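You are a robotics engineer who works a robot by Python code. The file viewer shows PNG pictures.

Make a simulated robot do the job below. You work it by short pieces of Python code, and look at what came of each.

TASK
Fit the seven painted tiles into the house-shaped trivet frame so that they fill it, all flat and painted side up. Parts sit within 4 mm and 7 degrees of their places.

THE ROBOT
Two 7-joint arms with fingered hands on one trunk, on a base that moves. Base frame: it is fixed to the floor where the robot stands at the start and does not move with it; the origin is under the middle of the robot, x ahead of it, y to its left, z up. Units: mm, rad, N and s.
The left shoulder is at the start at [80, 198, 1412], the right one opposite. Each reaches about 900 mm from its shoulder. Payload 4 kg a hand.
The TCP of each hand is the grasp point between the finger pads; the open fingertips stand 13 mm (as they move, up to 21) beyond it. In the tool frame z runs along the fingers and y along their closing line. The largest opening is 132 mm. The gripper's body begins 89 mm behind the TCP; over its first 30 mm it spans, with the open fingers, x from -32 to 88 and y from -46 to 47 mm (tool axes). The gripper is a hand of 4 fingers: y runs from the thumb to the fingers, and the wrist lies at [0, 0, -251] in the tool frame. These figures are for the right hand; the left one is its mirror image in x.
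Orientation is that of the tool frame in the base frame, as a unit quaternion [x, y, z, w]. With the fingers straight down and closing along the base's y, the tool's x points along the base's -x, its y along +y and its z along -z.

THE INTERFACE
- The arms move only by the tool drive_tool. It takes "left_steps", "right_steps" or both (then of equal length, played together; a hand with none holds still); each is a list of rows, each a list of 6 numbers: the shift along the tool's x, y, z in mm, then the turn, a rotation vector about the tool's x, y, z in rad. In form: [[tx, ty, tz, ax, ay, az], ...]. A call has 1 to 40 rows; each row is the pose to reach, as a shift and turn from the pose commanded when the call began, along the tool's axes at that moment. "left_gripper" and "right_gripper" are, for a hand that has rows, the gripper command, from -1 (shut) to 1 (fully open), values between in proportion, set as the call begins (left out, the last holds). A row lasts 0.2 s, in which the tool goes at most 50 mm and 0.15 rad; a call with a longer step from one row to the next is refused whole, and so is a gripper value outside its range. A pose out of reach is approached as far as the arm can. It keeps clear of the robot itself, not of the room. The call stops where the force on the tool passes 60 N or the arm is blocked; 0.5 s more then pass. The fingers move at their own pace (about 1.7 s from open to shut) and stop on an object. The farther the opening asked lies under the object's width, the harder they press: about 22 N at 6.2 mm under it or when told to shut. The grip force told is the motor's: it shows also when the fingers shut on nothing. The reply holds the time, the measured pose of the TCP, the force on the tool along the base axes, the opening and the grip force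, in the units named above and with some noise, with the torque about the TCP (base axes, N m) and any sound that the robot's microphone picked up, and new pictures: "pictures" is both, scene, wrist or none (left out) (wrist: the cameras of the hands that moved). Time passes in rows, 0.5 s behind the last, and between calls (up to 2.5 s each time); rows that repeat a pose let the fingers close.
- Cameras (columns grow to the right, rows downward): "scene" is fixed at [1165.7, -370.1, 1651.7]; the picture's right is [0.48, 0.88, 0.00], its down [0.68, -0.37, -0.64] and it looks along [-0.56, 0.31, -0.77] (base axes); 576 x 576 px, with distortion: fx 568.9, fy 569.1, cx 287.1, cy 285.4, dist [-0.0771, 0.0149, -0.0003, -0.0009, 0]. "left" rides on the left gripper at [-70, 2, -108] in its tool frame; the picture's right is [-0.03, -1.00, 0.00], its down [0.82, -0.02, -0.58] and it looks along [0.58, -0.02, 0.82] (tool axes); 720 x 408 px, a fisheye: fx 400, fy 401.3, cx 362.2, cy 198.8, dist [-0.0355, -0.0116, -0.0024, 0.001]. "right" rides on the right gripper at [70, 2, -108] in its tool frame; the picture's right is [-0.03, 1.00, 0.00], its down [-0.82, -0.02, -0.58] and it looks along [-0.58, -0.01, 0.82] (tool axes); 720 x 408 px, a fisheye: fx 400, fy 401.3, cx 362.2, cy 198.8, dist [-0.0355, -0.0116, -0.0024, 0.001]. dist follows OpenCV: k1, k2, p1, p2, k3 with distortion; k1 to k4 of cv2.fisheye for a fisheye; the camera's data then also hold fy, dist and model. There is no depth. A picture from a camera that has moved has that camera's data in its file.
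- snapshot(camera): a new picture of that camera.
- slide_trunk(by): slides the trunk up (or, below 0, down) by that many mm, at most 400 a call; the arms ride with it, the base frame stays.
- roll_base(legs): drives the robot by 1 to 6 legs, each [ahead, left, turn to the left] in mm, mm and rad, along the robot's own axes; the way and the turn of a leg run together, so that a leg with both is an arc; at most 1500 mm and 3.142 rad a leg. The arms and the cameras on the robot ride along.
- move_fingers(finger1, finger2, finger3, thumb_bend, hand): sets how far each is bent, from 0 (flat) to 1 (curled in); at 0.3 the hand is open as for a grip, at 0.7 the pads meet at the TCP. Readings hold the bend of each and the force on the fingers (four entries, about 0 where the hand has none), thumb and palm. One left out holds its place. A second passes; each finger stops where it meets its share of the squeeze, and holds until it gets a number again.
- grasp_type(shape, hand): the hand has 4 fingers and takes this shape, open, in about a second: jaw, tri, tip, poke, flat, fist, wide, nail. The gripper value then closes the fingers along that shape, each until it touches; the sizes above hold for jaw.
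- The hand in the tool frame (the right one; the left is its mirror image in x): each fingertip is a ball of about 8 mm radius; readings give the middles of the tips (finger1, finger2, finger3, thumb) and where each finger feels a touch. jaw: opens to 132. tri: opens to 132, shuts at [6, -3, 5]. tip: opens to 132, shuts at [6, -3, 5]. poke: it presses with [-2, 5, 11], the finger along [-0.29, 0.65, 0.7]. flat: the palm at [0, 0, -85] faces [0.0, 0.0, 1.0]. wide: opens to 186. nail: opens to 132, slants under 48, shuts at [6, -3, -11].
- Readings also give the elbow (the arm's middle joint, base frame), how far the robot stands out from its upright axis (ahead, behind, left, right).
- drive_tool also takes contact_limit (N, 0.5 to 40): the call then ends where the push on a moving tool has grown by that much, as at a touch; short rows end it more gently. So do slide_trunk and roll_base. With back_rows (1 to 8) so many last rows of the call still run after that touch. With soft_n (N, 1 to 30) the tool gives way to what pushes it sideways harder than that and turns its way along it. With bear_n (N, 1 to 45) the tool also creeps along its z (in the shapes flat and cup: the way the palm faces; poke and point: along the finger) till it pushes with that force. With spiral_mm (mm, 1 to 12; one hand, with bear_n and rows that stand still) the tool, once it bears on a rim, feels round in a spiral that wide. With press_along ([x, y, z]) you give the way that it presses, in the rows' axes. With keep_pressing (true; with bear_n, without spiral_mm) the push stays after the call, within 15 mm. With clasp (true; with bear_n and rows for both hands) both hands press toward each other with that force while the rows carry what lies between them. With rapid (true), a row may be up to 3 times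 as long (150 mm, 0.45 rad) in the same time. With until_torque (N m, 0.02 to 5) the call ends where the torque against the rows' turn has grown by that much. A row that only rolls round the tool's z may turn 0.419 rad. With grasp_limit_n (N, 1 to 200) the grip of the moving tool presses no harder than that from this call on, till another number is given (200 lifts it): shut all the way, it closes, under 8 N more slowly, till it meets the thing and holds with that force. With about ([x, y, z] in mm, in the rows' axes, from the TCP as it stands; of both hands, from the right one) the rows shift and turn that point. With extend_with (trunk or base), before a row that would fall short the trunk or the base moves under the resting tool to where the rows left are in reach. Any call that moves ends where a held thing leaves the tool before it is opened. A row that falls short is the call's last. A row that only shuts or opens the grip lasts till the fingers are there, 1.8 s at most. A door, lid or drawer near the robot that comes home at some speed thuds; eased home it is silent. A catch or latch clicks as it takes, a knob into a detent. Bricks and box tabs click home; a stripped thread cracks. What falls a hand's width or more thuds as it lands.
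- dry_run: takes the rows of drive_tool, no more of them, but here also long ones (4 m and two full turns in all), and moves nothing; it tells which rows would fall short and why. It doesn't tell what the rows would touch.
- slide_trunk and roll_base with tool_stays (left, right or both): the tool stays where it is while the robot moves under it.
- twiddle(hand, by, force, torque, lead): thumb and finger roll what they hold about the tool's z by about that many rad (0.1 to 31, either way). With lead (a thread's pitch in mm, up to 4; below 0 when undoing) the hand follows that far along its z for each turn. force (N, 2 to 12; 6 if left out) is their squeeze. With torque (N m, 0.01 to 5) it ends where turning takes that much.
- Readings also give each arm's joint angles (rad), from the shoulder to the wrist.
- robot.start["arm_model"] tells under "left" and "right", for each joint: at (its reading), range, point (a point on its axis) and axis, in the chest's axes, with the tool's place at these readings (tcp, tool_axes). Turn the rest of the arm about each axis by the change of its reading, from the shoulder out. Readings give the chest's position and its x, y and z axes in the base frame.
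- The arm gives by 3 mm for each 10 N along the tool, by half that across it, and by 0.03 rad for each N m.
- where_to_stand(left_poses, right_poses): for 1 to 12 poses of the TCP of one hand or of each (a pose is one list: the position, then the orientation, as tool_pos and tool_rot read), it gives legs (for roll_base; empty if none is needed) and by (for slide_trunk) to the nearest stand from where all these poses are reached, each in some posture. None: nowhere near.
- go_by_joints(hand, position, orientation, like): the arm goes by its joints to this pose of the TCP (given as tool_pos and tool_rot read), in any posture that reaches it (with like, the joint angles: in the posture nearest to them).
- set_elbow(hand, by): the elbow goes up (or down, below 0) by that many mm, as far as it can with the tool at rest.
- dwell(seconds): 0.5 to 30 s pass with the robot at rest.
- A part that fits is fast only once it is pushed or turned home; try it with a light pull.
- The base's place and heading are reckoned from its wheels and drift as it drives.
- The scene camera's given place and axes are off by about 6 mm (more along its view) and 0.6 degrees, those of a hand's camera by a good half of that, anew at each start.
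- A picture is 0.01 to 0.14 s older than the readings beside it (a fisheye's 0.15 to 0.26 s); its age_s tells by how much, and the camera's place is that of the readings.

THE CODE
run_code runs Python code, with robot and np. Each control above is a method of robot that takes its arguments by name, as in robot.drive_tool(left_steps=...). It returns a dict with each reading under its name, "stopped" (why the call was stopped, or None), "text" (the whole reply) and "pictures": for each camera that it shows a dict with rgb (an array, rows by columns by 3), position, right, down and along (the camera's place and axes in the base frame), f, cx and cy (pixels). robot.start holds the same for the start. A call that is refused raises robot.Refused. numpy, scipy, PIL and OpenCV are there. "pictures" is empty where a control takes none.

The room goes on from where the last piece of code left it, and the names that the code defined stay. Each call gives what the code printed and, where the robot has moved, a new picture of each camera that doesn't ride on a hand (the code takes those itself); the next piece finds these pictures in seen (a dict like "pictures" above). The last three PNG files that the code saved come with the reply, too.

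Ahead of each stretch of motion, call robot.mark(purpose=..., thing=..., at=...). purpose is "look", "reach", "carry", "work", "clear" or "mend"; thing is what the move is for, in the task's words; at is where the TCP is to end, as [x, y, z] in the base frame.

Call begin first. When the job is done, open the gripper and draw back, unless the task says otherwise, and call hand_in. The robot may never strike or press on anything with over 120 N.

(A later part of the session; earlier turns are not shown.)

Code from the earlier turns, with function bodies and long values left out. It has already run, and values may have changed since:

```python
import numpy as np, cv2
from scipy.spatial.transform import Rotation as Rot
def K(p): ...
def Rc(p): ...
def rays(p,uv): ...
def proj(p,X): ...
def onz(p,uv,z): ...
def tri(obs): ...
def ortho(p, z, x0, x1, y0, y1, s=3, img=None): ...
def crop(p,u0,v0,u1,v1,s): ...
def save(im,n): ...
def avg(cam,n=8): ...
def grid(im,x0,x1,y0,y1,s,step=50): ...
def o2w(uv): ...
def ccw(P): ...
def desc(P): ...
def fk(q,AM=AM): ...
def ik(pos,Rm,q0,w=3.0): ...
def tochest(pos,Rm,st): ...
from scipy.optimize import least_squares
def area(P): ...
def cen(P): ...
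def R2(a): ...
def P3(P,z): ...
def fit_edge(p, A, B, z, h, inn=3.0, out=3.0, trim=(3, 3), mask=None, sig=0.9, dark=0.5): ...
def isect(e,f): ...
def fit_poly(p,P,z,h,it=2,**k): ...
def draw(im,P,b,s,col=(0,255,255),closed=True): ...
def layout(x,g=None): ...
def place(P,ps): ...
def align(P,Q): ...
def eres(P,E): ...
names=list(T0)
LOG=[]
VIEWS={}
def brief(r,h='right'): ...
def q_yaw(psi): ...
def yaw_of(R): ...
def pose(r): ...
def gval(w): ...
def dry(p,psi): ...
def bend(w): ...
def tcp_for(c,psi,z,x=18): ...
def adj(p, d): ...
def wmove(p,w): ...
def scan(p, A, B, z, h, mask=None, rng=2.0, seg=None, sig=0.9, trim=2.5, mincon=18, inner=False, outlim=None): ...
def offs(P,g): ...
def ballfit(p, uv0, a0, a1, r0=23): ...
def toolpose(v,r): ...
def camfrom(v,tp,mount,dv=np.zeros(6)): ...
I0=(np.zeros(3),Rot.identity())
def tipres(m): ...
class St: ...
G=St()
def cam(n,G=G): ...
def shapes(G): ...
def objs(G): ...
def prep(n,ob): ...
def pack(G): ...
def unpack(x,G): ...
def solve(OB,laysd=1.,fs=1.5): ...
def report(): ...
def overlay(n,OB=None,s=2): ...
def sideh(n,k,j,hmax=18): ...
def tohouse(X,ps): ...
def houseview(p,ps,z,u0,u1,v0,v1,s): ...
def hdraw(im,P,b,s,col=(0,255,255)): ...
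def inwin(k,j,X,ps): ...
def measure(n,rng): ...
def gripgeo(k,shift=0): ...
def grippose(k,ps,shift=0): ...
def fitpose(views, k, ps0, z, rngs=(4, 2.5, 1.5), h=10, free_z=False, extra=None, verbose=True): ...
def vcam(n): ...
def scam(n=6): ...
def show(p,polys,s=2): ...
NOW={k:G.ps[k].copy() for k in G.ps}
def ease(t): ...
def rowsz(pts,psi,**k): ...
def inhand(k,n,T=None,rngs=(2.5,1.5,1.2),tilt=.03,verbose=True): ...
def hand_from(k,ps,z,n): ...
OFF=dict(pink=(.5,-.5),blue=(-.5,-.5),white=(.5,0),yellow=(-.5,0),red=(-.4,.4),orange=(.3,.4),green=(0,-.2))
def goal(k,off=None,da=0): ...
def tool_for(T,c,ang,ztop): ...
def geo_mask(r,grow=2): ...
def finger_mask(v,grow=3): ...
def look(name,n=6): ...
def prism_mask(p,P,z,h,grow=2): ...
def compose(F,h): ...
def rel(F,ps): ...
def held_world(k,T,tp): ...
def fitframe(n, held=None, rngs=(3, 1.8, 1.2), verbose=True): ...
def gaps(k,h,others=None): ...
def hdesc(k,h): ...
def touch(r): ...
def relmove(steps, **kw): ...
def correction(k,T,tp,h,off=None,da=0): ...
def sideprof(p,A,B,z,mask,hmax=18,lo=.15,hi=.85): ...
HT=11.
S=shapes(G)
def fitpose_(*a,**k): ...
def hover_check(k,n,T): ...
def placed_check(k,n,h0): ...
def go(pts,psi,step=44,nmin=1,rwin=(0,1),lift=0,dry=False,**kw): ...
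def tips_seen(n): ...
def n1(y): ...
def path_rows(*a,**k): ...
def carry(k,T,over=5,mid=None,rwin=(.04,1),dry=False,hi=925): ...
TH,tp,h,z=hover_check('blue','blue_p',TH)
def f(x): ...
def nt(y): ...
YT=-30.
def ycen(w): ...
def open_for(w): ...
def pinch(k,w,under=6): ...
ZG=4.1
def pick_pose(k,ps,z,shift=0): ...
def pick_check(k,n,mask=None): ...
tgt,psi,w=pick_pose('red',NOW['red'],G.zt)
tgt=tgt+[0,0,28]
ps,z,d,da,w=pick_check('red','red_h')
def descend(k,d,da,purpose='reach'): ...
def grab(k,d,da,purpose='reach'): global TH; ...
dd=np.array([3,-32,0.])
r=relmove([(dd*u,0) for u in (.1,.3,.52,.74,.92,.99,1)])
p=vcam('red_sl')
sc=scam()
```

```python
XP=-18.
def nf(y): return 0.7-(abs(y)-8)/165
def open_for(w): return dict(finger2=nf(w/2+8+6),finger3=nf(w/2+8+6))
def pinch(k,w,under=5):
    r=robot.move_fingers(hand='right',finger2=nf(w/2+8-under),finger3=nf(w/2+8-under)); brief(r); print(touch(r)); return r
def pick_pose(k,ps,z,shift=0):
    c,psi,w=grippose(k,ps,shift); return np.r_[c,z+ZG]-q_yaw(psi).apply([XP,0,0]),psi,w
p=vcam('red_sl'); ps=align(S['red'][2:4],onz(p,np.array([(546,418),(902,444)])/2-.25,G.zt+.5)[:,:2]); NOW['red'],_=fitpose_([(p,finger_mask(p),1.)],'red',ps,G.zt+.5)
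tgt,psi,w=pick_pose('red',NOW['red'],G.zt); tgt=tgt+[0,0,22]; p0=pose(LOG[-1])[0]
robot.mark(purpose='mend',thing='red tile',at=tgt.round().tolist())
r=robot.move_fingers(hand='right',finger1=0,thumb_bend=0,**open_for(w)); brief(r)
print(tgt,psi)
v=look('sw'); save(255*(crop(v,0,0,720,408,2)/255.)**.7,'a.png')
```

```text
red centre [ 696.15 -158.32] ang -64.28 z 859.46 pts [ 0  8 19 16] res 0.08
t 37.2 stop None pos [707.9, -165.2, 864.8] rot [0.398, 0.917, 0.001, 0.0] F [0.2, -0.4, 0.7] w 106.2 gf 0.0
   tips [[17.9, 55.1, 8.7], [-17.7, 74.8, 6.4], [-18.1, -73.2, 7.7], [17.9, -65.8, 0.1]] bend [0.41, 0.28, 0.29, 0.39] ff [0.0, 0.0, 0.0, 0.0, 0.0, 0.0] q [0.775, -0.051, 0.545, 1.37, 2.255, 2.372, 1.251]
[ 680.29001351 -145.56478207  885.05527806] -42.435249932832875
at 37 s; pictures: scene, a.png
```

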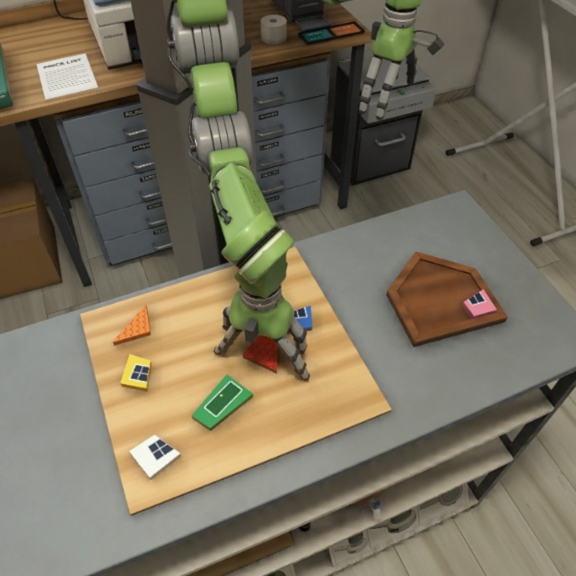

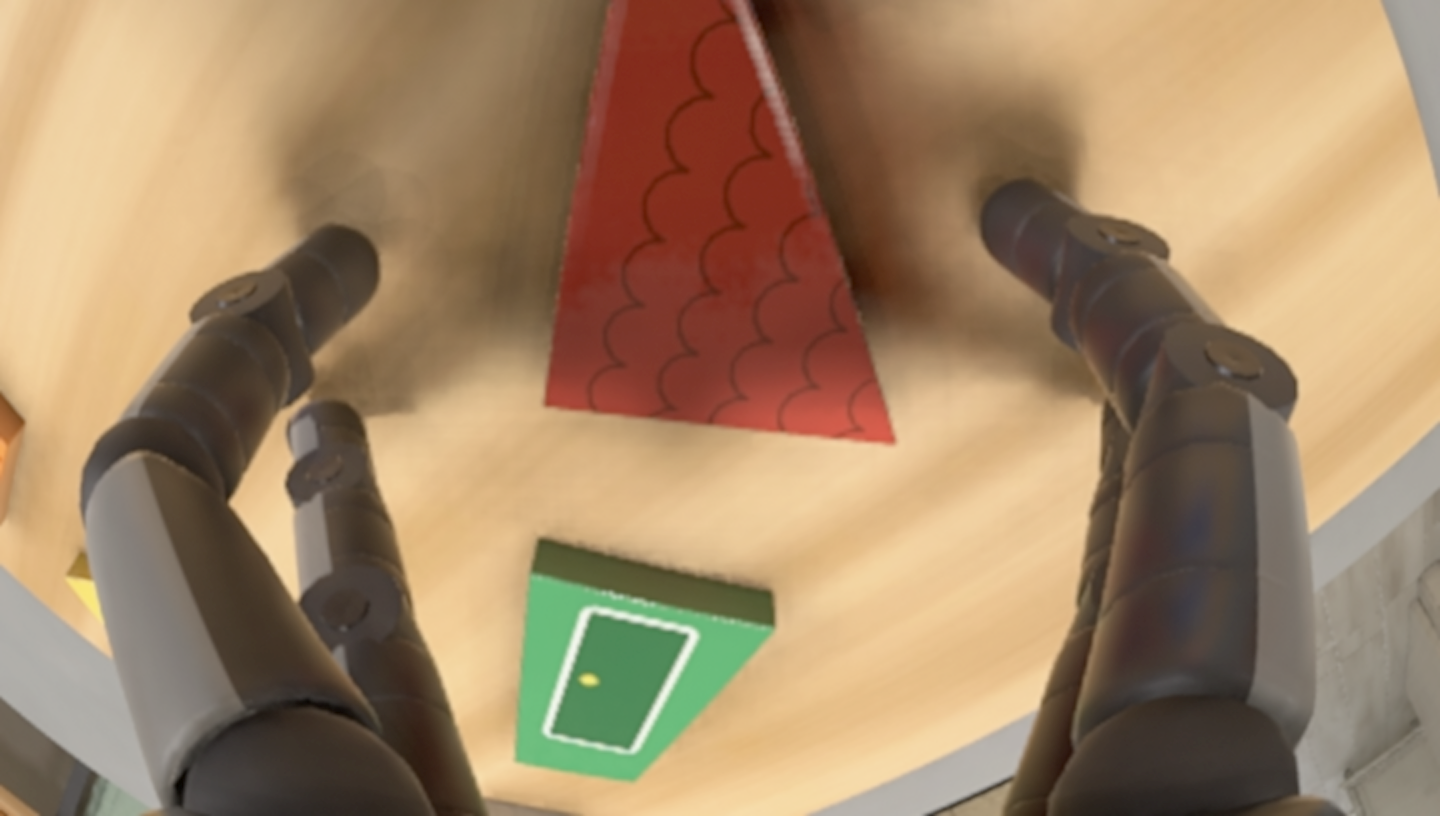

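```python
p=vcam('sw'); NOW['red'],_=fitpose_([(p,None,1.)],'red',NOW['red'],G.zt)
tgt,psi,w=pick_pose('red',NOW['red'],G.zt); tgt=tgt+[0,0,22]
r=go([p0+[0,0,24],tgt+[0,0,4],tgt],psi,step=14,nmin=6,lift=12)
v=look('red_h2'); save(255*(crop(v,0,0,720,408,2)/255.)**.7,'a.png')
```

```text
red centre [ 695.43 -156.7 ] ang -66.87 z 858.95 pts [ 0 21 19 23] res 0.08
t 39.3 stop None pos [679.6, -144.2, 883.8] rot [0.382, 0.924, 0.001, 0.001] F [0.2, 0.6, -0.6] w 187.0 gf 0.1
   tips [[18.4, 103.3, -14.8], [-17.6, 57.6, 10.4], [-18.1, -79.7, 3.8], [17.9, -98.7, -10.3]] bend [0.0, 0.39, 0.23, 0.01] ff [0.1, 0.0, 0.0, 0.0, 0.1, 0.0] q [0.737, -0.195, 0.651, 1.475, 2.161, 2.498, 1.164]
at 39 s; pictures: scene, a.png
```

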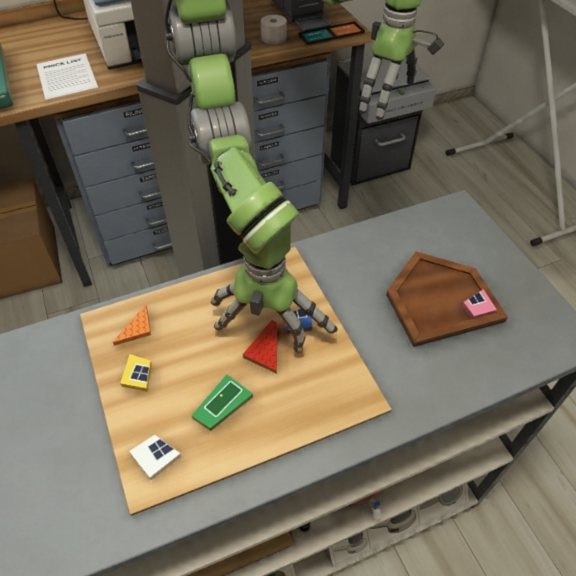

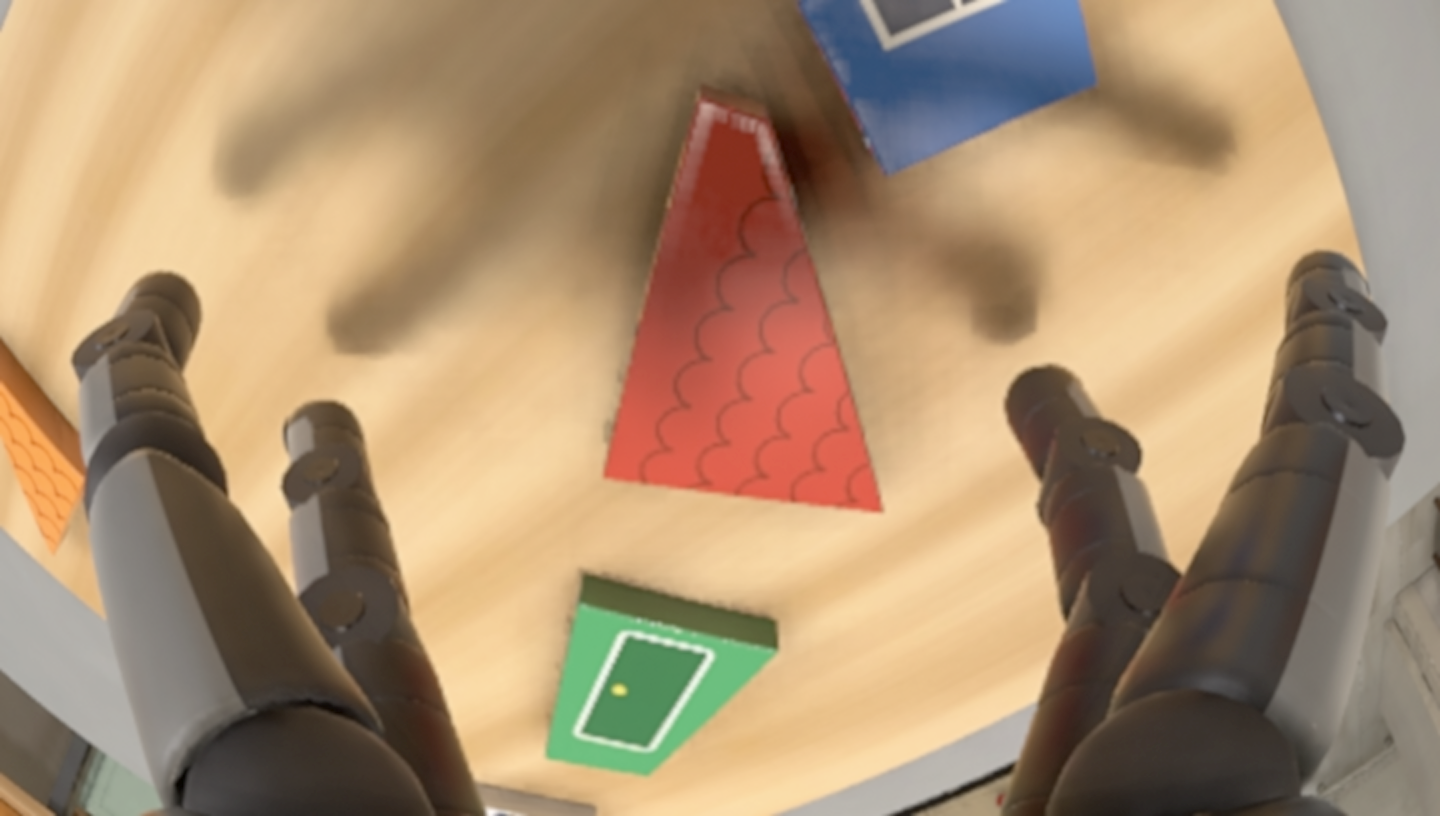

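```python
r=robot.move_fingers(hand='right',**open_for(w)); brief(r)
v=look('red_h3'); save(255*(crop(v,0,0,720,408,2)/255.)**.7,'a.png')
```

```text
t 40.6 stop None pos [679.7, -144.2, 883.8] rot [0.382, 0.924, 0.001, 0.001] F [-0.1, -0.1, -0.3] w 187.0 gf 0.1
   tips [[18.4, 103.3, -14.8], [-18.2, 45.4, 8.0], [-17.7, -78.9, 4.9], [17.9, -98.7, -10.3]] bend [0.0, 0.47, 0.24, 0.0] ff [0.0, 0.1, 0.1, 0.1, 0.1, 0.0] q [0.737, -0.195, 0.651, 1.475, 2.161, 2.498, 1.164]
at 41 s; pictures: scene, a.png
```

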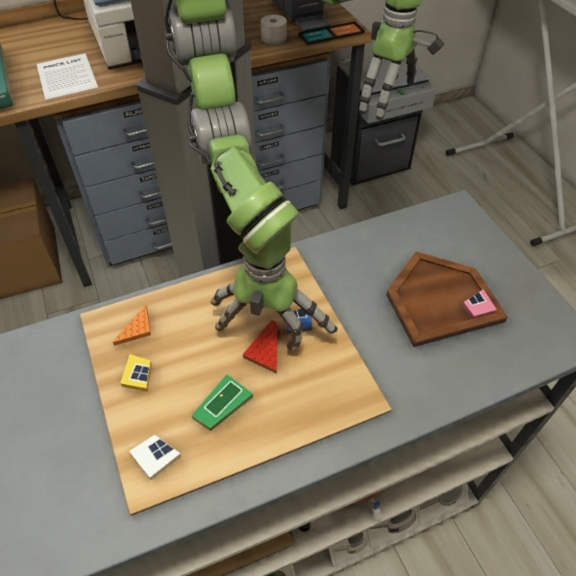

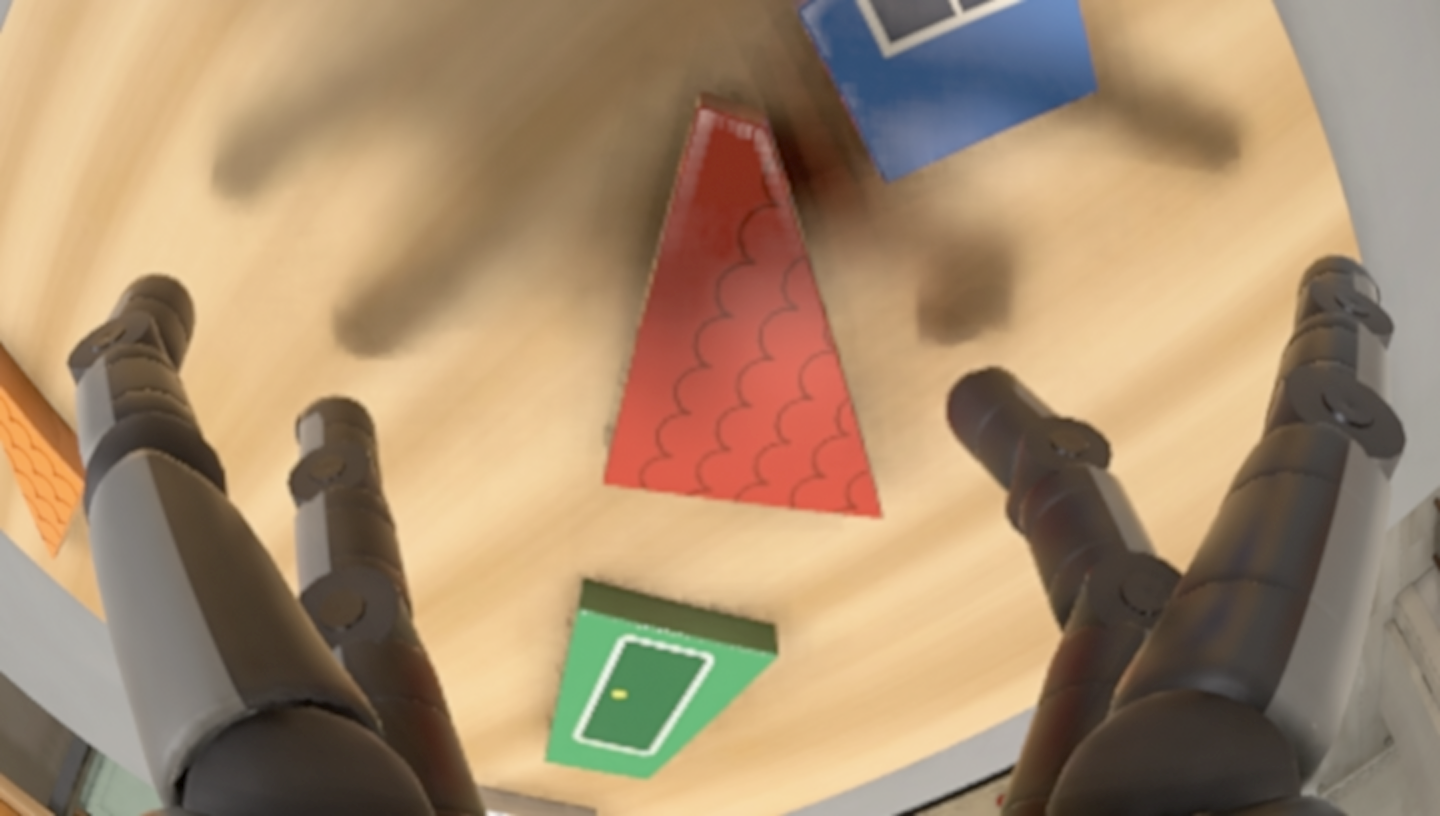

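```python
p=vcam('red_h3'); NOW['red'],_=fitpose_([(p,None,1.)],'red',NOW['red'],G.zt)
ps=align(S['blue'][[1,2]],onz(p,np.array([(887,182),(1099,89)])/2-.25,G.zt)[:,:2]); NOW['blue'],_=fitpose_([(p,None,1.)],'blue',ps,G.zt)
XPS=dict(white=-18,orange=-18,red=-18,yellow=18,blue=18,green=0); SH=dict(white=0,orange=0,red=0,yellow=0,blue=0,green=0)
def pick_pose(k,ps,z):
    c,psi,w=grippose(k,ps,SH[k]); return np.r_[c,z+ZG]-q_yaw(psi).apply([XPS[k],0,0]),psi,w
sc=scam(); ps,_=fitpose_([(sc,None,.7)],'white',NOW['white'],G.zt); print('was',cen(place(S['white'],NOW['white'])))
tgt,psi,w=pick_pose('white',NOW['white'],G.zt); tgt=tgt+[0,0,26]; p0=pose(LOG[-1])[0]; print(tgt,psi,w)
# plan view of all four tips at each placing
b=(-100,100,-30,180); im=np.full((210*5,200*5,3),255,np.uint8)
for k in names: hdraw(im,S[k],b,5,(0,0,0))
hdraw(im,S['fin'],b,5,(150,75,0)); hdraw(im,S['fout'],b,5,(150,75,0))
col=dict(white=(120,120,120),orange=(255,140,0),red=(255,0,0),yellow=(200,180,0),blue=(0,0,255),green=(0,160,0))
for k in XPS:
    t,ps_,w_=pick_pose(k,NOW['frame'],0); print(k,round(ps_,1),round(w_,1))
    for x in (18,-18):
        for y in (1,-1):
            q=tohouse(t+q_yaw(ps_).apply([x,y*(w_/2+(6.5 if x==XPS[k] else 5)),0]),NOW['frame'])[0]; cv2.circle(im,(int((q[0]-b[0])*5),int((b[3]-q[1])*5)),40,col[k],2 if x==XPS[k] else 1)
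save(im,'a.png')
pts=[p0+[0,0,40],(735,-270,925),tgt+[0,0,40],tgt]; go(pts,psi,dry=True)
rows=[[0,0,0,0,0,0],[20,0,0,0,0,-.3]]
try: print(robot.dry_run(right_steps=rows)['text'])
except Exception as e: print(e)
```

```text
red centre [ 695.64 -156.73] ang -66.98 z 858.95 pts [ 2 24 18 24] res 0.09
blue centre [673.34 -80.2 ] ang 72.1 z 858.96 pts [ 8 12  4  0] res 0.05
white centre [ 788.47 -388.73] ang -170.65 z 858.96 pts [3 4 5 0] res 0.06
was [ 788.49237179 -388.69956266]
[ 791.18707937 -406.16326271  889.05527806] 101.76621062789297 51.51106974082079
white -8.8 51.5
orange 19.6 35.4
red 100.5 42.6
yellow -15.3 51.8
blue -15.3 46.1
green -12.8 47.2
24 every row is in reach [[680.0, -145.0, 890.0], [683.0, -153.0, 899.0], [689.0, -166.0, 906.0], [695.0, -179.0, 910.0], [701.0, -194.0, 914.0], [707.0, -208.0, 916.0], [714.0, -223.0, 918.0], [720.0, -237.0, 919.0], [726.0, -252.0, 920.0], [732.0, -266.0, 921.0], [739.0, -281.0, 921.0], [745.0, -295.0, 921.0], [751.0, -310.0, 921.0], [757.0, -325.0, 920.0], [763.0, -339.0, 919.0], [769.0, -354.0, 917.0], [775.0, -368.0, 914.0], [781.0, -382.0, 911.0], [787.0, -396.0, 904.0], [790.0, -404.0, 897.0], [791.0, -406.0, 892.0], [791.0, -406.0, 889.0], [791.0, -406.0, 889.0], [791.0, -406.0, 889.0]]
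every row is in reach
right fingertips at the last pose, as now bent (base frame): [[698.0, -30.0, 898.0], [703.0, -98.0, 877.0], [645.0, -209.0, 880.0], [604.0, -209.0, 895.0]]
at 41 s; pictures: scene, a.png
```

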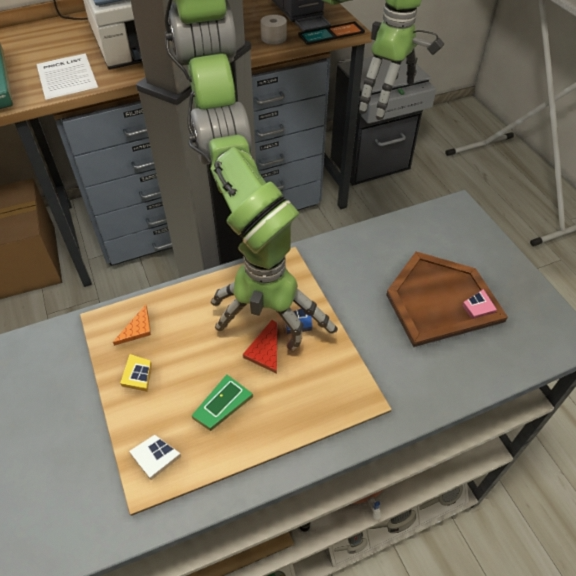

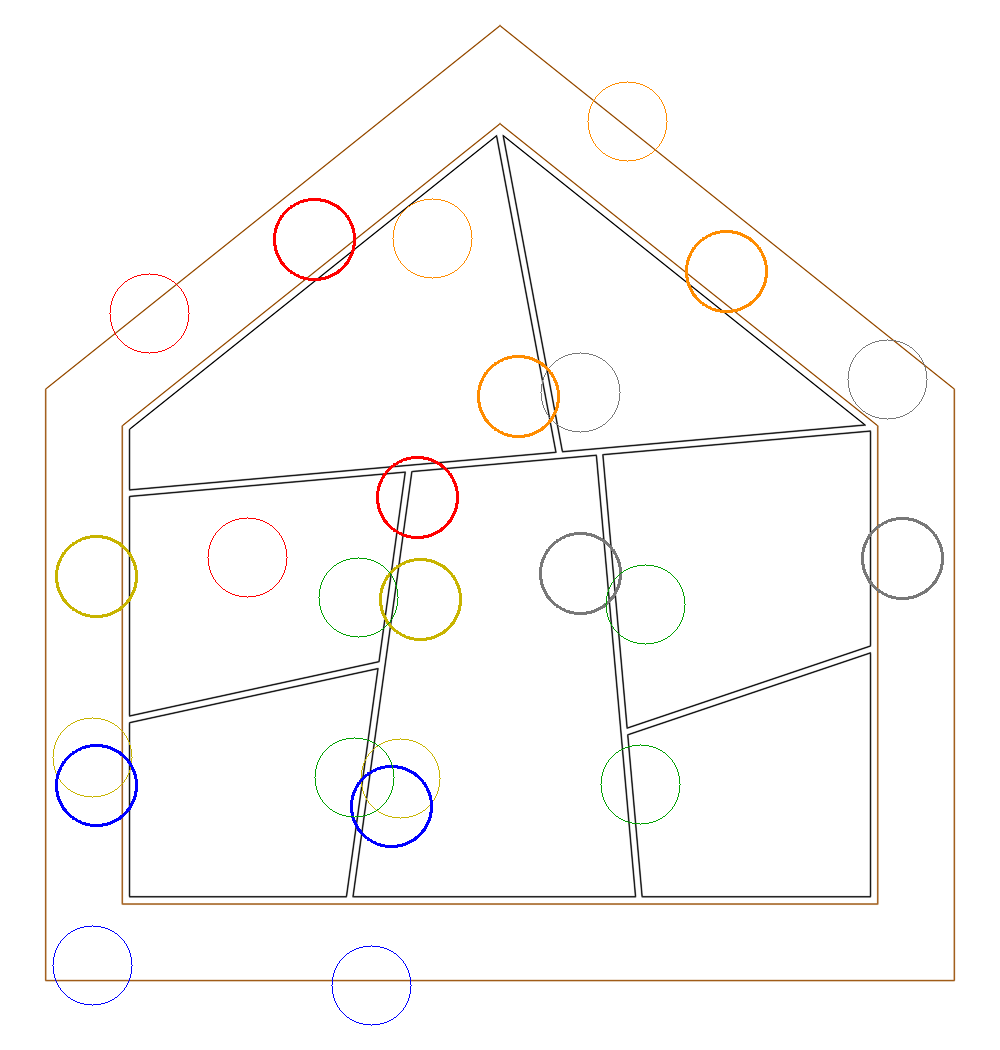

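```python
robot.mark(purpose='reach',thing='white tile',at=tgt.round().tolist())
r=robot.grasp_type(shape='jaw',hand='right'); brief(r)
p0=pose(LOG[-1])[0]
r=go([p0+[0,0,40],(735,-270,925),tgt+[0,0,40],tgt],psi,right_gripper=gval(w+13))
v=avg('right',6); VIEWS['white_h']=(v,LOG[-1]); save(255*(crop(v,0,0,720,408,2)/255.)**.7,'a.png')
```

```text
t 41.5 stop None pos [679.7, -144.2, 883.8] rot [0.382, 0.924, 0.001, 0.001] F [0.0, -0.8, 0.4] w 131.9 gf 0.0
   tips [[18.0, 75.4, 5.0], [-18.6, 72.8, 6.4], [-17.7, -74.4, 5.0], [17.2, -75.2, 5.3]] bend [0.29, 0.3, 0.3, 0.27] ff [0.0, 0.0, 0.0, 0.1, 0.0, 0.1] q [0.737, -0.195, 0.651, 1.475, 2.161, 2.496, 1.164]
t 47.2 stop None pos [792.2, -405.3, 890.8] rot [0.777, -0.629, -0.002, 0.002] F [0.6, -0.6, -0.3] w 64.1 gf 0.1
   tips [[17.9, 39.6, 4.5], [-17.6, 39.7, 5.2], [-18.4, -40.8, 4.8], [17.9, -40.3, 5.1]] bend [0.5, 0.51, 0.51, 0.51] ff [0.1, 0.0, 0.0, 0.0, 0.0, 0.0] q [1.141, 0.756, 0.356, 0.4, 2.562, 1.831, -1.4]
at 47 s; pictures: scene, a.png
```

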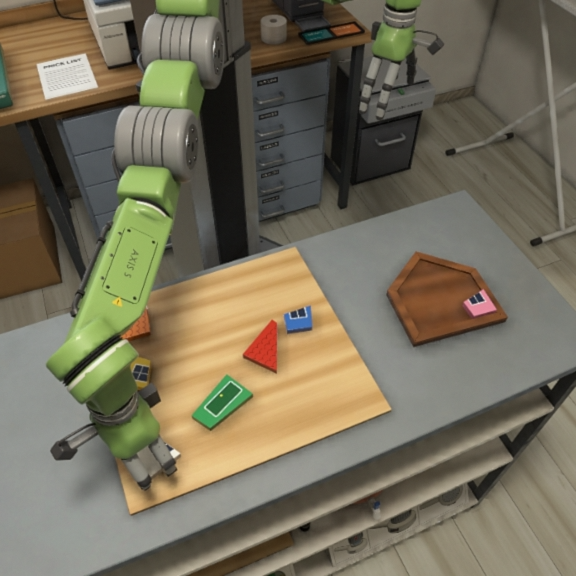

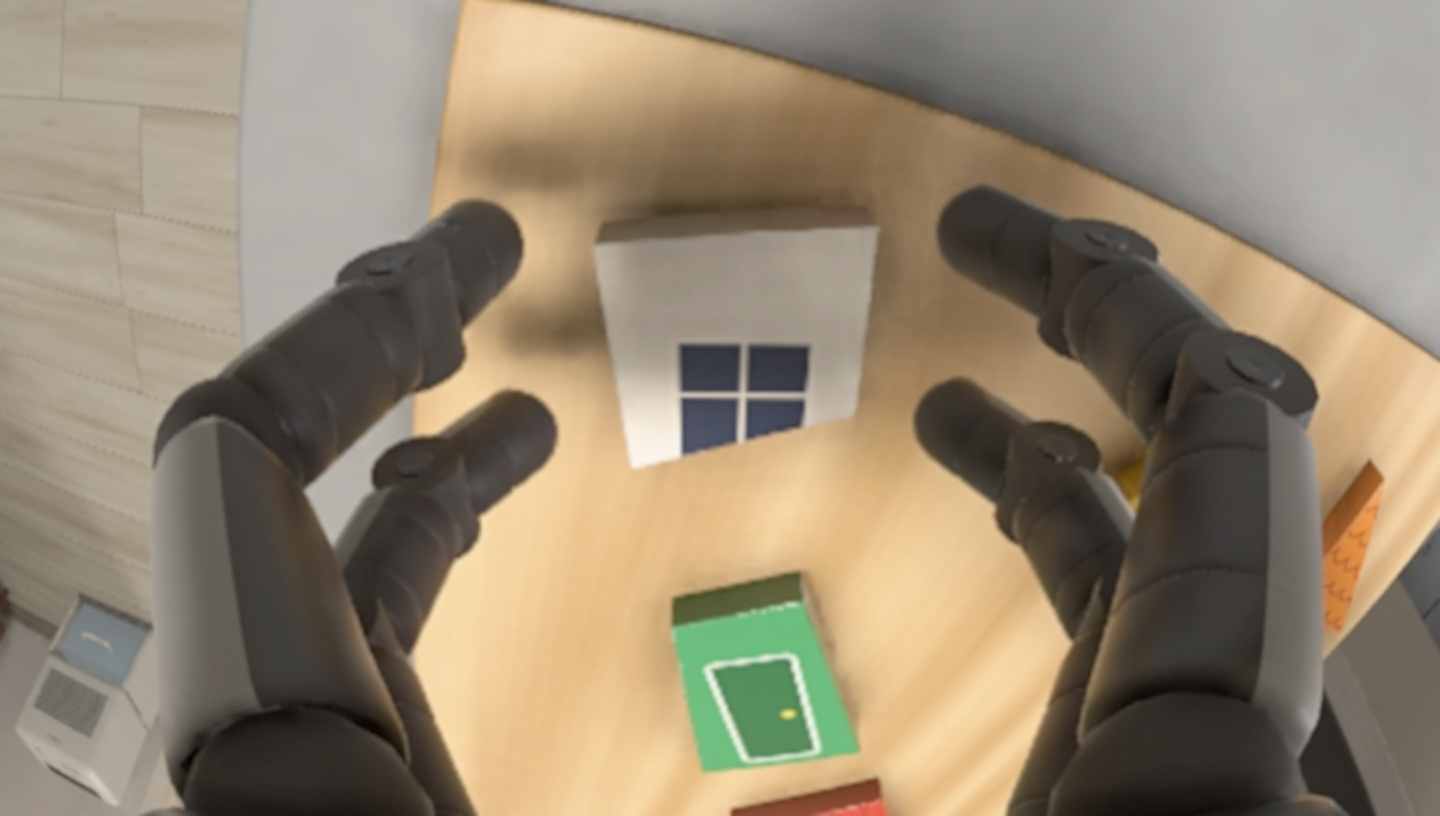

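```python
def geo_mask(r,grow=2):
    tp=np.array(r['right_fingertips']); m=np.zeros((408,720),np.uint8)
    def chain(A,ya,sl,y):
        Cc=np.array(A,float); Cc[:,0]+=np.array(sl)*(y-ya)
        for a,b in zip(Cc[:-1],Cc[1:]):
            for t in np.linspace(0,1,25):
                c=(a+(b-a)*t)/2; cv2.circle(m,(int(round(c[0])),int(round(c[1]))),int(round(c[2]))+grow,1,-1)
    chain([(476,247,50),(440,266,52),(392,308,72),(300,390,72),(238,465,88),(285,760,128),(310,830,128)],-40,[6.1,5.7,5.,3.6,2.6,.7,.4],tp[3][1])
    chain([(984,233,50),(1020,250,52),(1100,285,70),(1160,350,72),(1235,405,88),(1195,740,130),(1170,830,130)],40,[6.1,5.7,5.3,4.2,3.4,.4,0],tp[0][1])
    chain([(515,432,44),(480,448,46),(425,490,60),(385,580,55),(365,660,55),(420,800,60)],-40.5,[5.4,5.1,4.6,3.2,2,.5],tp[2][1])
    chain([(956,419,44),(990,440,46),(1050,480,60),(1085,570,55),(1100,660,50),(1060,800,55)],40,[5.4,5.1,4.6,3.2,2,.5],tp[1][1])
    return m==0
VIEWS['white_h'][0]['mask']=geo_mask(LOG[-1])
def inhand(k,n,T=None,rngs=(2.5,1.5,1.2),tilt=.015,verbose=True):
    v=VIEWS[n][0]; ct=camfrom(v,I0,G.m); P0=shapes(G)[k]; c0=cen(P0); mask=finger_mask(v); Rm,t=T
    def local(Rm,t):
        q=dict(ct); q['position']=Rm.inv().apply(ct['position']-t)+np.r_[c0,0]
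        for a in ('right','down','along'): q[a]=Rm.inv().apply(ct[a])
        return q
    for rng in rngs:
        q=local(Rm,t); ob=[]
        for j in range(len(P0)):
            for uv,sd,e in scan(q,P0[j],P0[(j+1)%len(P0)],0,HT,mask=mask,rng=rng,sig=1.,mincon=14):
                if not inwin(k,j,onz(q,uv,0),np.zeros(3)): ob.append((uv,j,sd/3.))
        UV=np.array([o[0] for o in ob]); J=np.array([o[1] for o in ob]); SD=np.hypot(np.array([o[2] for o in ob]),.08); D=rays(ct,UV)
        tt=np.roll(P0,-1,0)-P0; tt/=np.linalg.norm(tt,axis=1)[:,None]; N=np.c_[tt[:,1],-tt[:,0]]
        def f(x):
            R_=Rot.from_rotvec(x[3:])*Rm; C=R_.inv().apply(ct['position']-t-x[:3]); d=R_.inv().apply(D); X=C[:2]-d[:,:2]*(C[2]/d[:,2])[:,None]+c0
            e=((X-P0[J])*N[J]).sum(1)/SD; e=np.sign(e)*2*np.sqrt(np.log1p((e/2)**2))
            return np.r_[e*.5,R_.apply([0,0,1])[:2]/tilt]
        r=least_squares(f,np.zeros(6),x_scale=[1,1,1,.03,.03,.03]); t=t+r.x[:3]; Rm=Rot.from_rotvec(r.x[3:])*Rm
    if verbose: print(k,'in hand: centre',t.round(2),'tilt deg',np.degrees(Rm.apply([0,0,1])[:2]).round(1),'u-axis',round(np.degrees(np.arctan2(*Rm.apply([1,0,0])[:2])),2),'pts',np.bincount(J,minlength=len(P0)),'res',round(np.median(np.abs(r.fun[:-2]*2*SD)),2))
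    return Rm,t
def pinch(k,w,under=8):
    r=robot.drive_tool(right_steps=[[0,0,0,0,0,0]],right_gripper=gval(w-under),grasp_limit_n=16); brief(r); print(touch(r)); return r
ps,z,d,da,w=pick_check('white','white_h')
out=grab('white',d,da)
```

```text
expected [ 788.49 -388.7 ]
white centre [ 788.25 -388.23] ang -170.66 z 860.08 pts [11 16 14  3] res 0.06
to go [ -0.91  -1.29 -26.25] yaw -0.11 w 51.5
t 48.3 stop None pos [791.7, -406.5, 864.2] rot [0.777, -0.629, -0.002, 0.002] F [0.0, -0.3, -0.1] w 64.1 gf 0.1
   tips [[17.9, 39.6, 4.5], [-17.6, 39.7, 5.2], [-18.4, -40.8, 4.8], [17.9, -40.3, 5.1]] bend [0.5, 0.51, 0.51, 0.51] ff [0.1, 0.0, 0.1, 0.1, 0.1, 0.0] q [1.143, 0.841, 0.211, 0.368, 2.618, 1.709, -1.346]
[]
expected [ 788.49 -388.7 ]
white centre [ 789.3  -388.44] ang -170.52 z 858.85 pts [12 16 15  4] res 0.07
to go [ 0.01  0.25 -1.2 ] yaw 0.02 w 51.5
NOT CLOSED
at 48 s; pictures: scene, a.png
```

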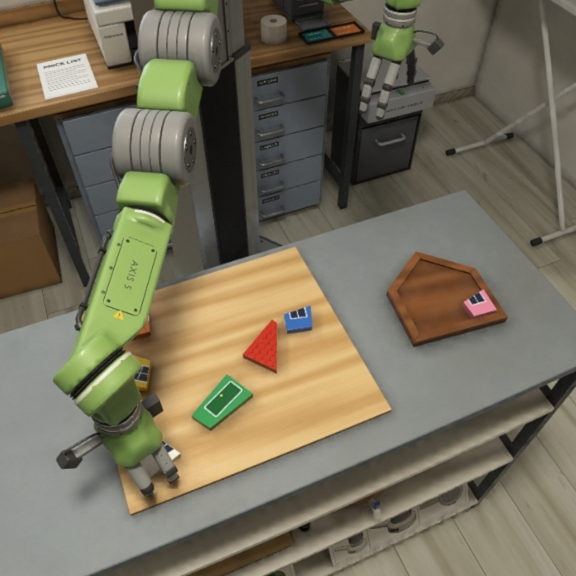

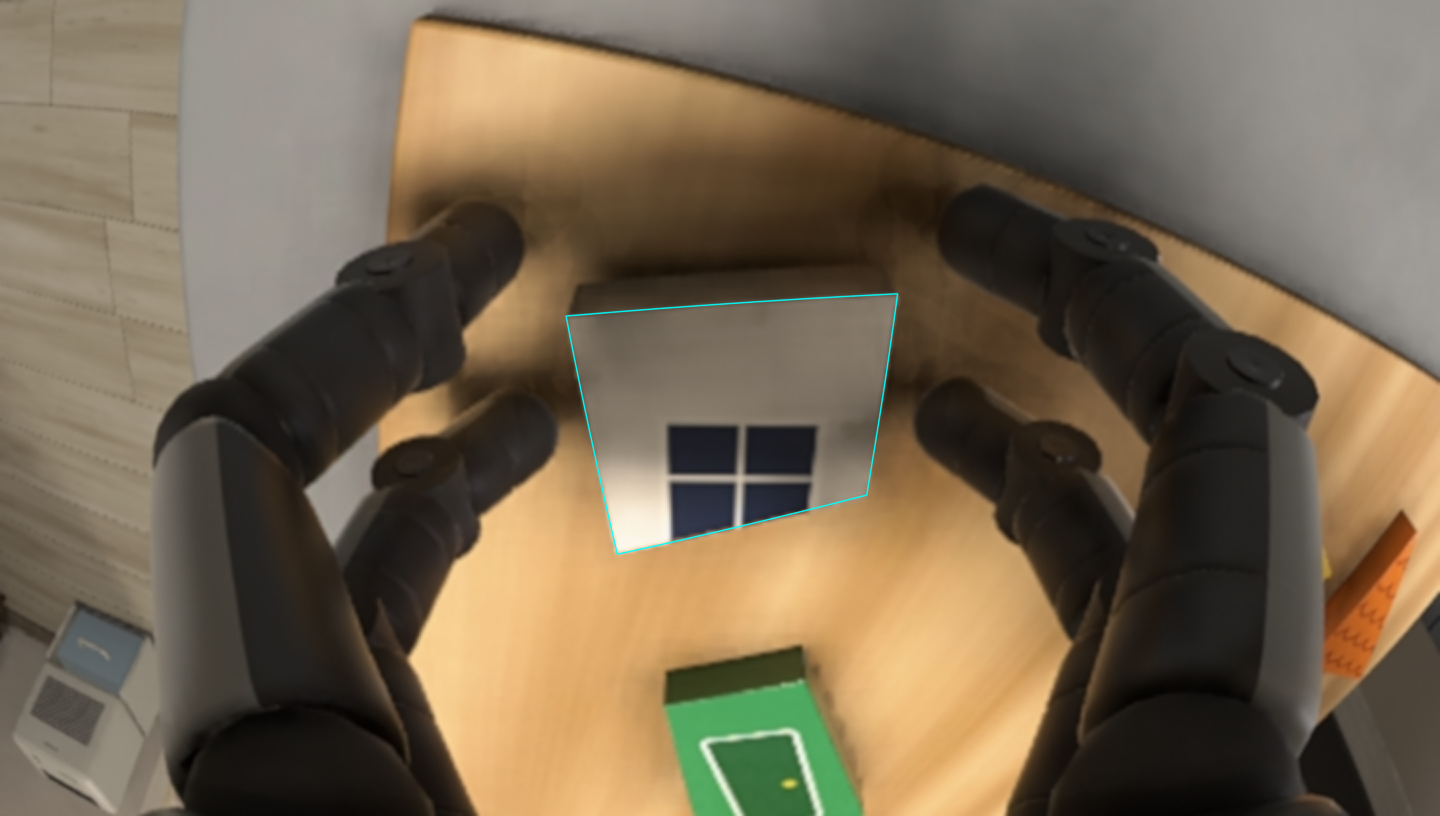

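```python
def pinch(k,w,under=8,d=(0,0,0)):
    R0_=pose(LOG[-1])[1]; row=[float(a) for a in np.r_[R0_.inv().apply(d),0,0,0]]
    r=robot.drive_tool(right_steps=[row]*4,right_gripper=gval(w-under),grasp_limit_n=16); brief(r); print(touch(r)); return r
def grab_end(k,ps,z):
    global TH
    v=look(k+'_g'); TH=inhand(k,k+'_g',hand_from(k,ps,z,k+'_d')); p=vcam(k+'_g'); ps,z,_=held_world(k,TH,toolpose(*VIEWS[k+'_g'])); save(255*(show(p,[(place(S[k],ps),z)])/255.)**.7,'a.png')
ps,z,d2,da2,w=out
pinch('white',w,d=(0,0,-.6)); grab_end('white',ps,z)
```

```text
t 50.2 stop None pos [791.3, -407.0, 864.2] rot [0.777, -0.629, -0.001, 0.001] F [1.4, 1.3, 0.9] w 45.0 gf 0.1
   tips [[18.2, 28.8, 4.8], [-17.8, 32.7, 6.4], [-18.5, -31.8, 6.0], [17.1, -29.6, 5.1]] bend [0.57, 0.55, 0.55, 0.56] ff [0.0, 2.4, 2.8, 0.0, 0.0, 0.0] q [1.145, 0.838, 0.215, 0.37, 2.616, 1.71, -1.349]
['right_touch: [-, [-18.0, 25.4, 6.2], [-18.5, -25.5, 6.1], -]']
white in hand: centre [-17.96  -0.89   4.42] tilt deg [ 0.1 -0.3] u-axis -2.5 pts [ 5 16  8  3] res 0.05
at 50 s; pictures: scene, a.png
```

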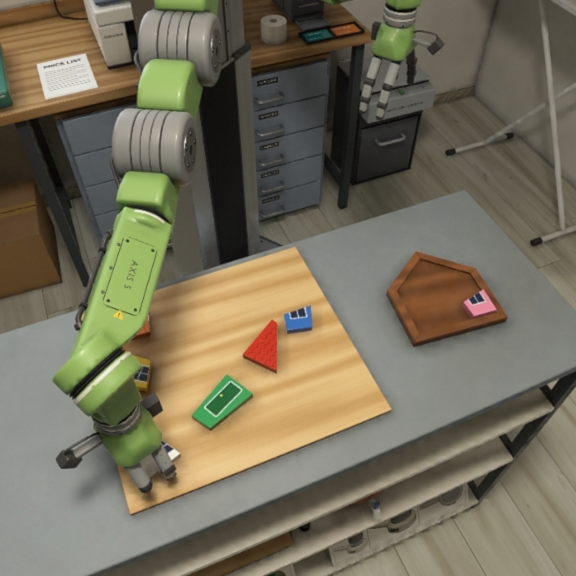

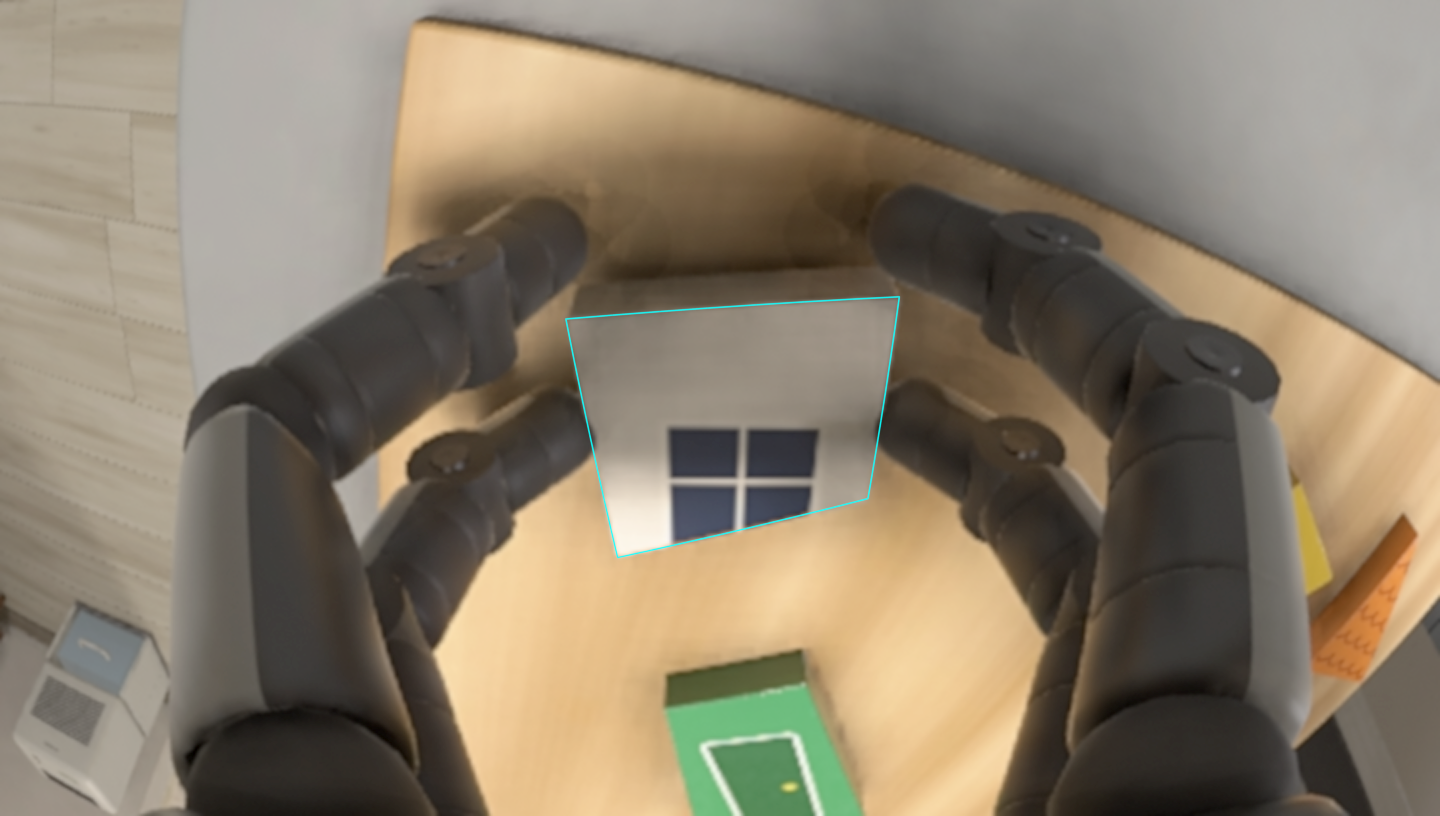

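```python
def carry(k,T,over=11,mid=None,rwin=(.04,.97),dry=False,hi=915,**kw):
    tgt,psi=tool_for(T,*goal(k),G.zf+HT+over); p0=pose(LOG[-1])[0]
    mid=np.r_[(p0[:2]+tgt[:2])/2+[15,0],hi] if mid is None else mid; u=(p0-tgt)*[1,1,0]; u=u/np.linalg.norm(u)
    pts=[p0+[0,0,60],mid,tgt+u*8+[0,0,45],tgt]
    if dry: return go(pts,psi,rwin=rwin,lift=5,dry=True)
    robot.mark(purpose='carry',thing=k+' tile',at=tgt.round().tolist())
    r=go(pts,psi,rwin=rwin,lift=5,**kw); print(touch(r)); return r
OFF.update(white=(.5,-.3))
carry('white',TH,dry=True)
r=carry('white',TH,right_gripper=gval(51.5-15))
v=look('white_p')
if not r['stopped']: TH,tp,h,z=hover_check('white','white_p',TH)
```

```text
22 every row is in reach [[791.0, -407.0, 869.0], [791.0, -399.0, 882.0], [790.0, -372.0, 894.0], [787.0, -333.0, 902.0], [785.0, -293.0, 907.0], [782.0, -254.0, 910.0], [779.0, -214.0, 912.0], [776.0, -174.0, 914.0], [773.0, -135.0, 915.0], [770.0, -95.0, 916.0], [766.0, -55.0, 916.0], [762.0, -16.0, 916.0], [759.0, 24.0, 916.0], [754.0, 63.0, 914.0], [750.0, 103.0, 913.0], [746.0, 142.0, 909.0], [741.0, 182.0, 904.0], [738.0, 208.0, 897.0], [736.0, 222.0, 889.0], [736.0, 225.0, 885.0], [736.0, 225.0, 884.0], [736.0, 225.0, 884.0]]
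t 55.9 stop None pos [737.3, 224.6, 883.3] rot [0.077, 0.997, -0.002, 0.001] F [-0.5, -0.9, -0.4] w 37.9 gf 0.0
   tips [[18.7, 25.6, 5.6], [-18.3, 30.7, 6.4], [-18.4, -30.9, 5.8], [18.0, -26.9, 6.3]] bend [0.59, 0.56, 0.56, 0.59] ff [0.1, 21.3, 21.4, 0.1, 0.0, 0.0] q [-0.077, 0.412, 0.325, 1.028, 2.363, 2.199, 1.553]
['right_touch: [-, [-17.5, 26.4, 5.7], [-18.1, -25.9, 6.2], -]']
white in hand: centre [-17.29  -1.06   4.12] tilt deg [0.2 0.2] u-axis -2.53 pts [ 5 15  8  4] res 0.08
frame fit: shift [ 0.19  0.64 -0.04] rot deg [0.07 0.06 0.06] {'i0': 21, 'i1': 16, 'i3': 8, 'i4': 8, 'o0': 27, 'o1': 13, 'o2': 12, 'o3': 20, 'o4': 12} res 0.06
white off [ 1.32 -0.98] turn 0.05 gaps {'Rwall': 0.12, 'Rroof': 1.66, 'pink': 0.64} bottom over rim 10.40 tilt [-0.2  0.3] rim in tool z 25.50
at 56 s; pictures: scene, a.png
```

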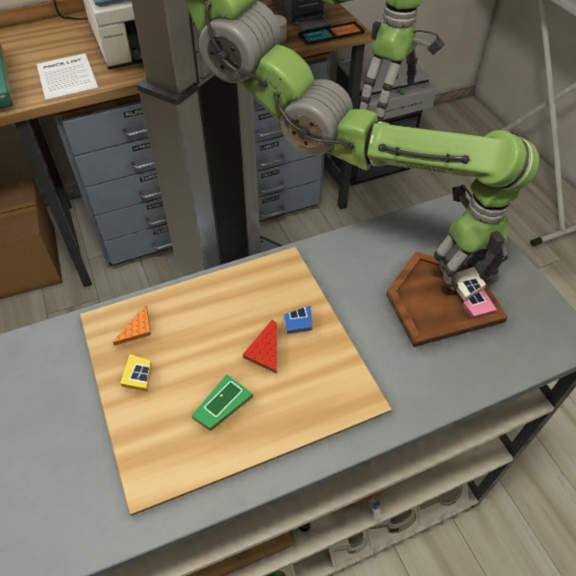

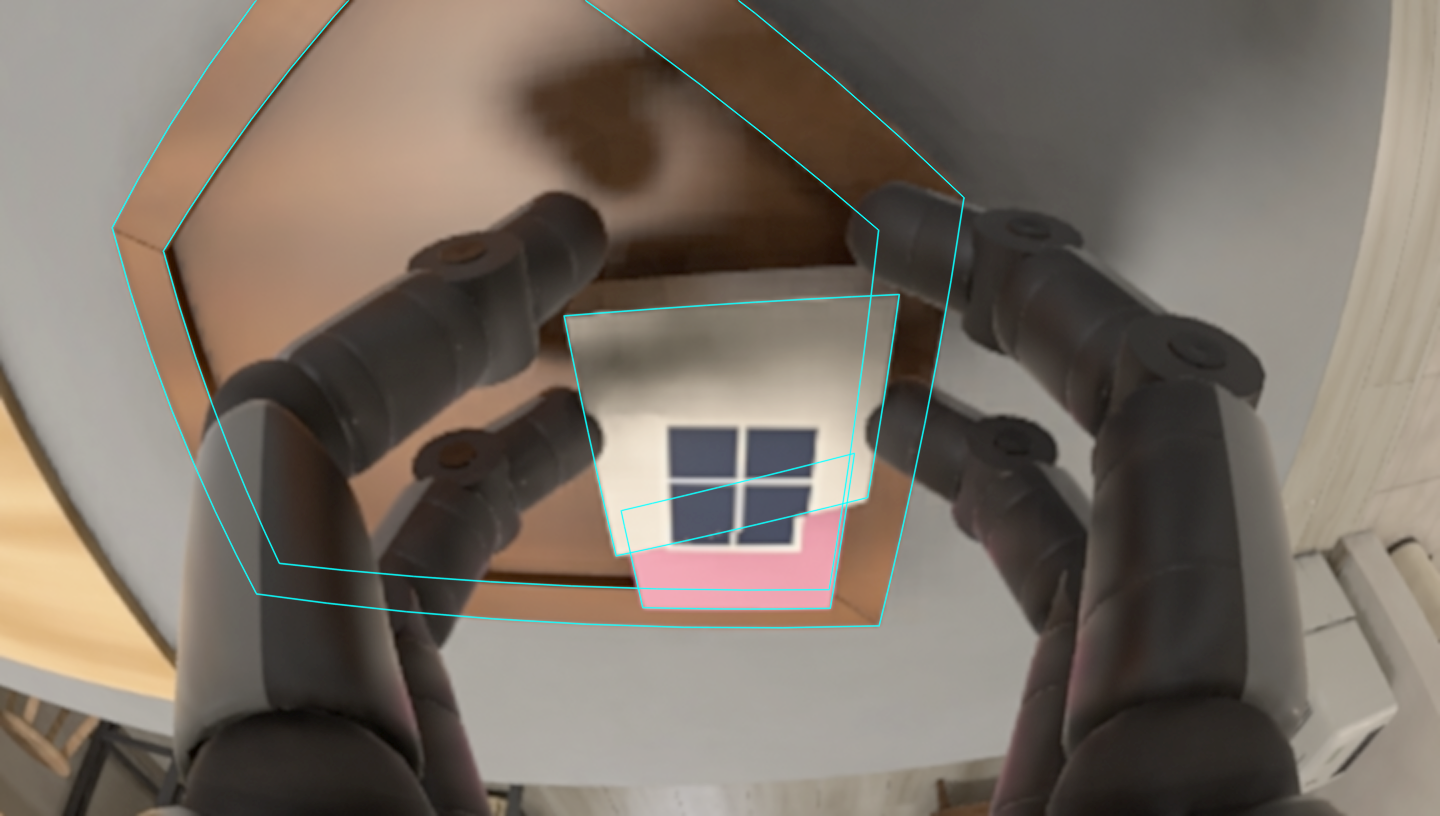

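```python
def lower(k,T,tp,h,rimz=15.6,off=None,da0=0,limit=2.5,base=0):
    d,da=correction(k,T,tp,h,off,da0); dz=-(tp[0][2]-G.zf-base-rimz); print('correction',d.round(2),round(np.degrees(da),2),round(dz,2))
    robot.mark(purpose='carry',thing=k+' tile',at=(pose(LOG[-1])[0]+np.r_[d,dz]).round().tolist())
    us=(.12,.45,.78,.96,1) if abs(dz)>4 else (.0,.6,1,1)
    return relmove([(np.r_[d,dz*u],da) for u in us],contact_limit=limit)
r=lower('white',TH,tp,h,off=(.4,-.2))
v=look('white_q'); TH,tp,h,z=hover_check('white','white_q',TH)
```

```text
correction [-0.94 -0.73] -0.05 -9.9
t 57.1 stop None pos [735.8, 223.3, 873.2] rot [0.077, 0.997, -0.002, 0.001] F [1.0, 0.0, 0.6] w 37.9 gf 0.1
   tips [[18.7, 25.6, 5.6], [-17.7, 30.3, 4.8], [-18.4, -30.9, 5.8], [18.0, -26.9, 6.3]] bend [0.59, 0.56, 0.56, 0.59] ff [0.0, 22.5, 21.6, 0.0, 0.0, 0.0] q [-0.077, 0.41, 0.305, 1.026, 2.386, 2.162, 1.574]
['right_touch: [-, [-17.8, 26.0, 6.4], [-18.0, -26.5, 5.9], -]']
white in hand: centre [-17.25  -1.08   4.06] tilt deg [0.3 0. ] u-axis -2.49 pts [ 5 15  8  4] res 0.05
frame fit: shift [-0.13 -0.57  0.51] rot deg [0.02 0.06 0.1 ] {'i0': 21, 'i1': 16, 'i3': 10, 'i4': 7, 'o0': 29, 'o1': 14, 'o2': 13, 'o3': 21, 'o4': 13} res 0.06
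white off [-0.64 -0.34] turn 0.12 gaps {'Rwall': 2.06, 'Rroof': 2.38, 'pink': 1.9} bottom over rim 0.98 tilt [-0.3  0.2] rim in tool z 16.01
at 57 s; pictures: scene, a.png
```

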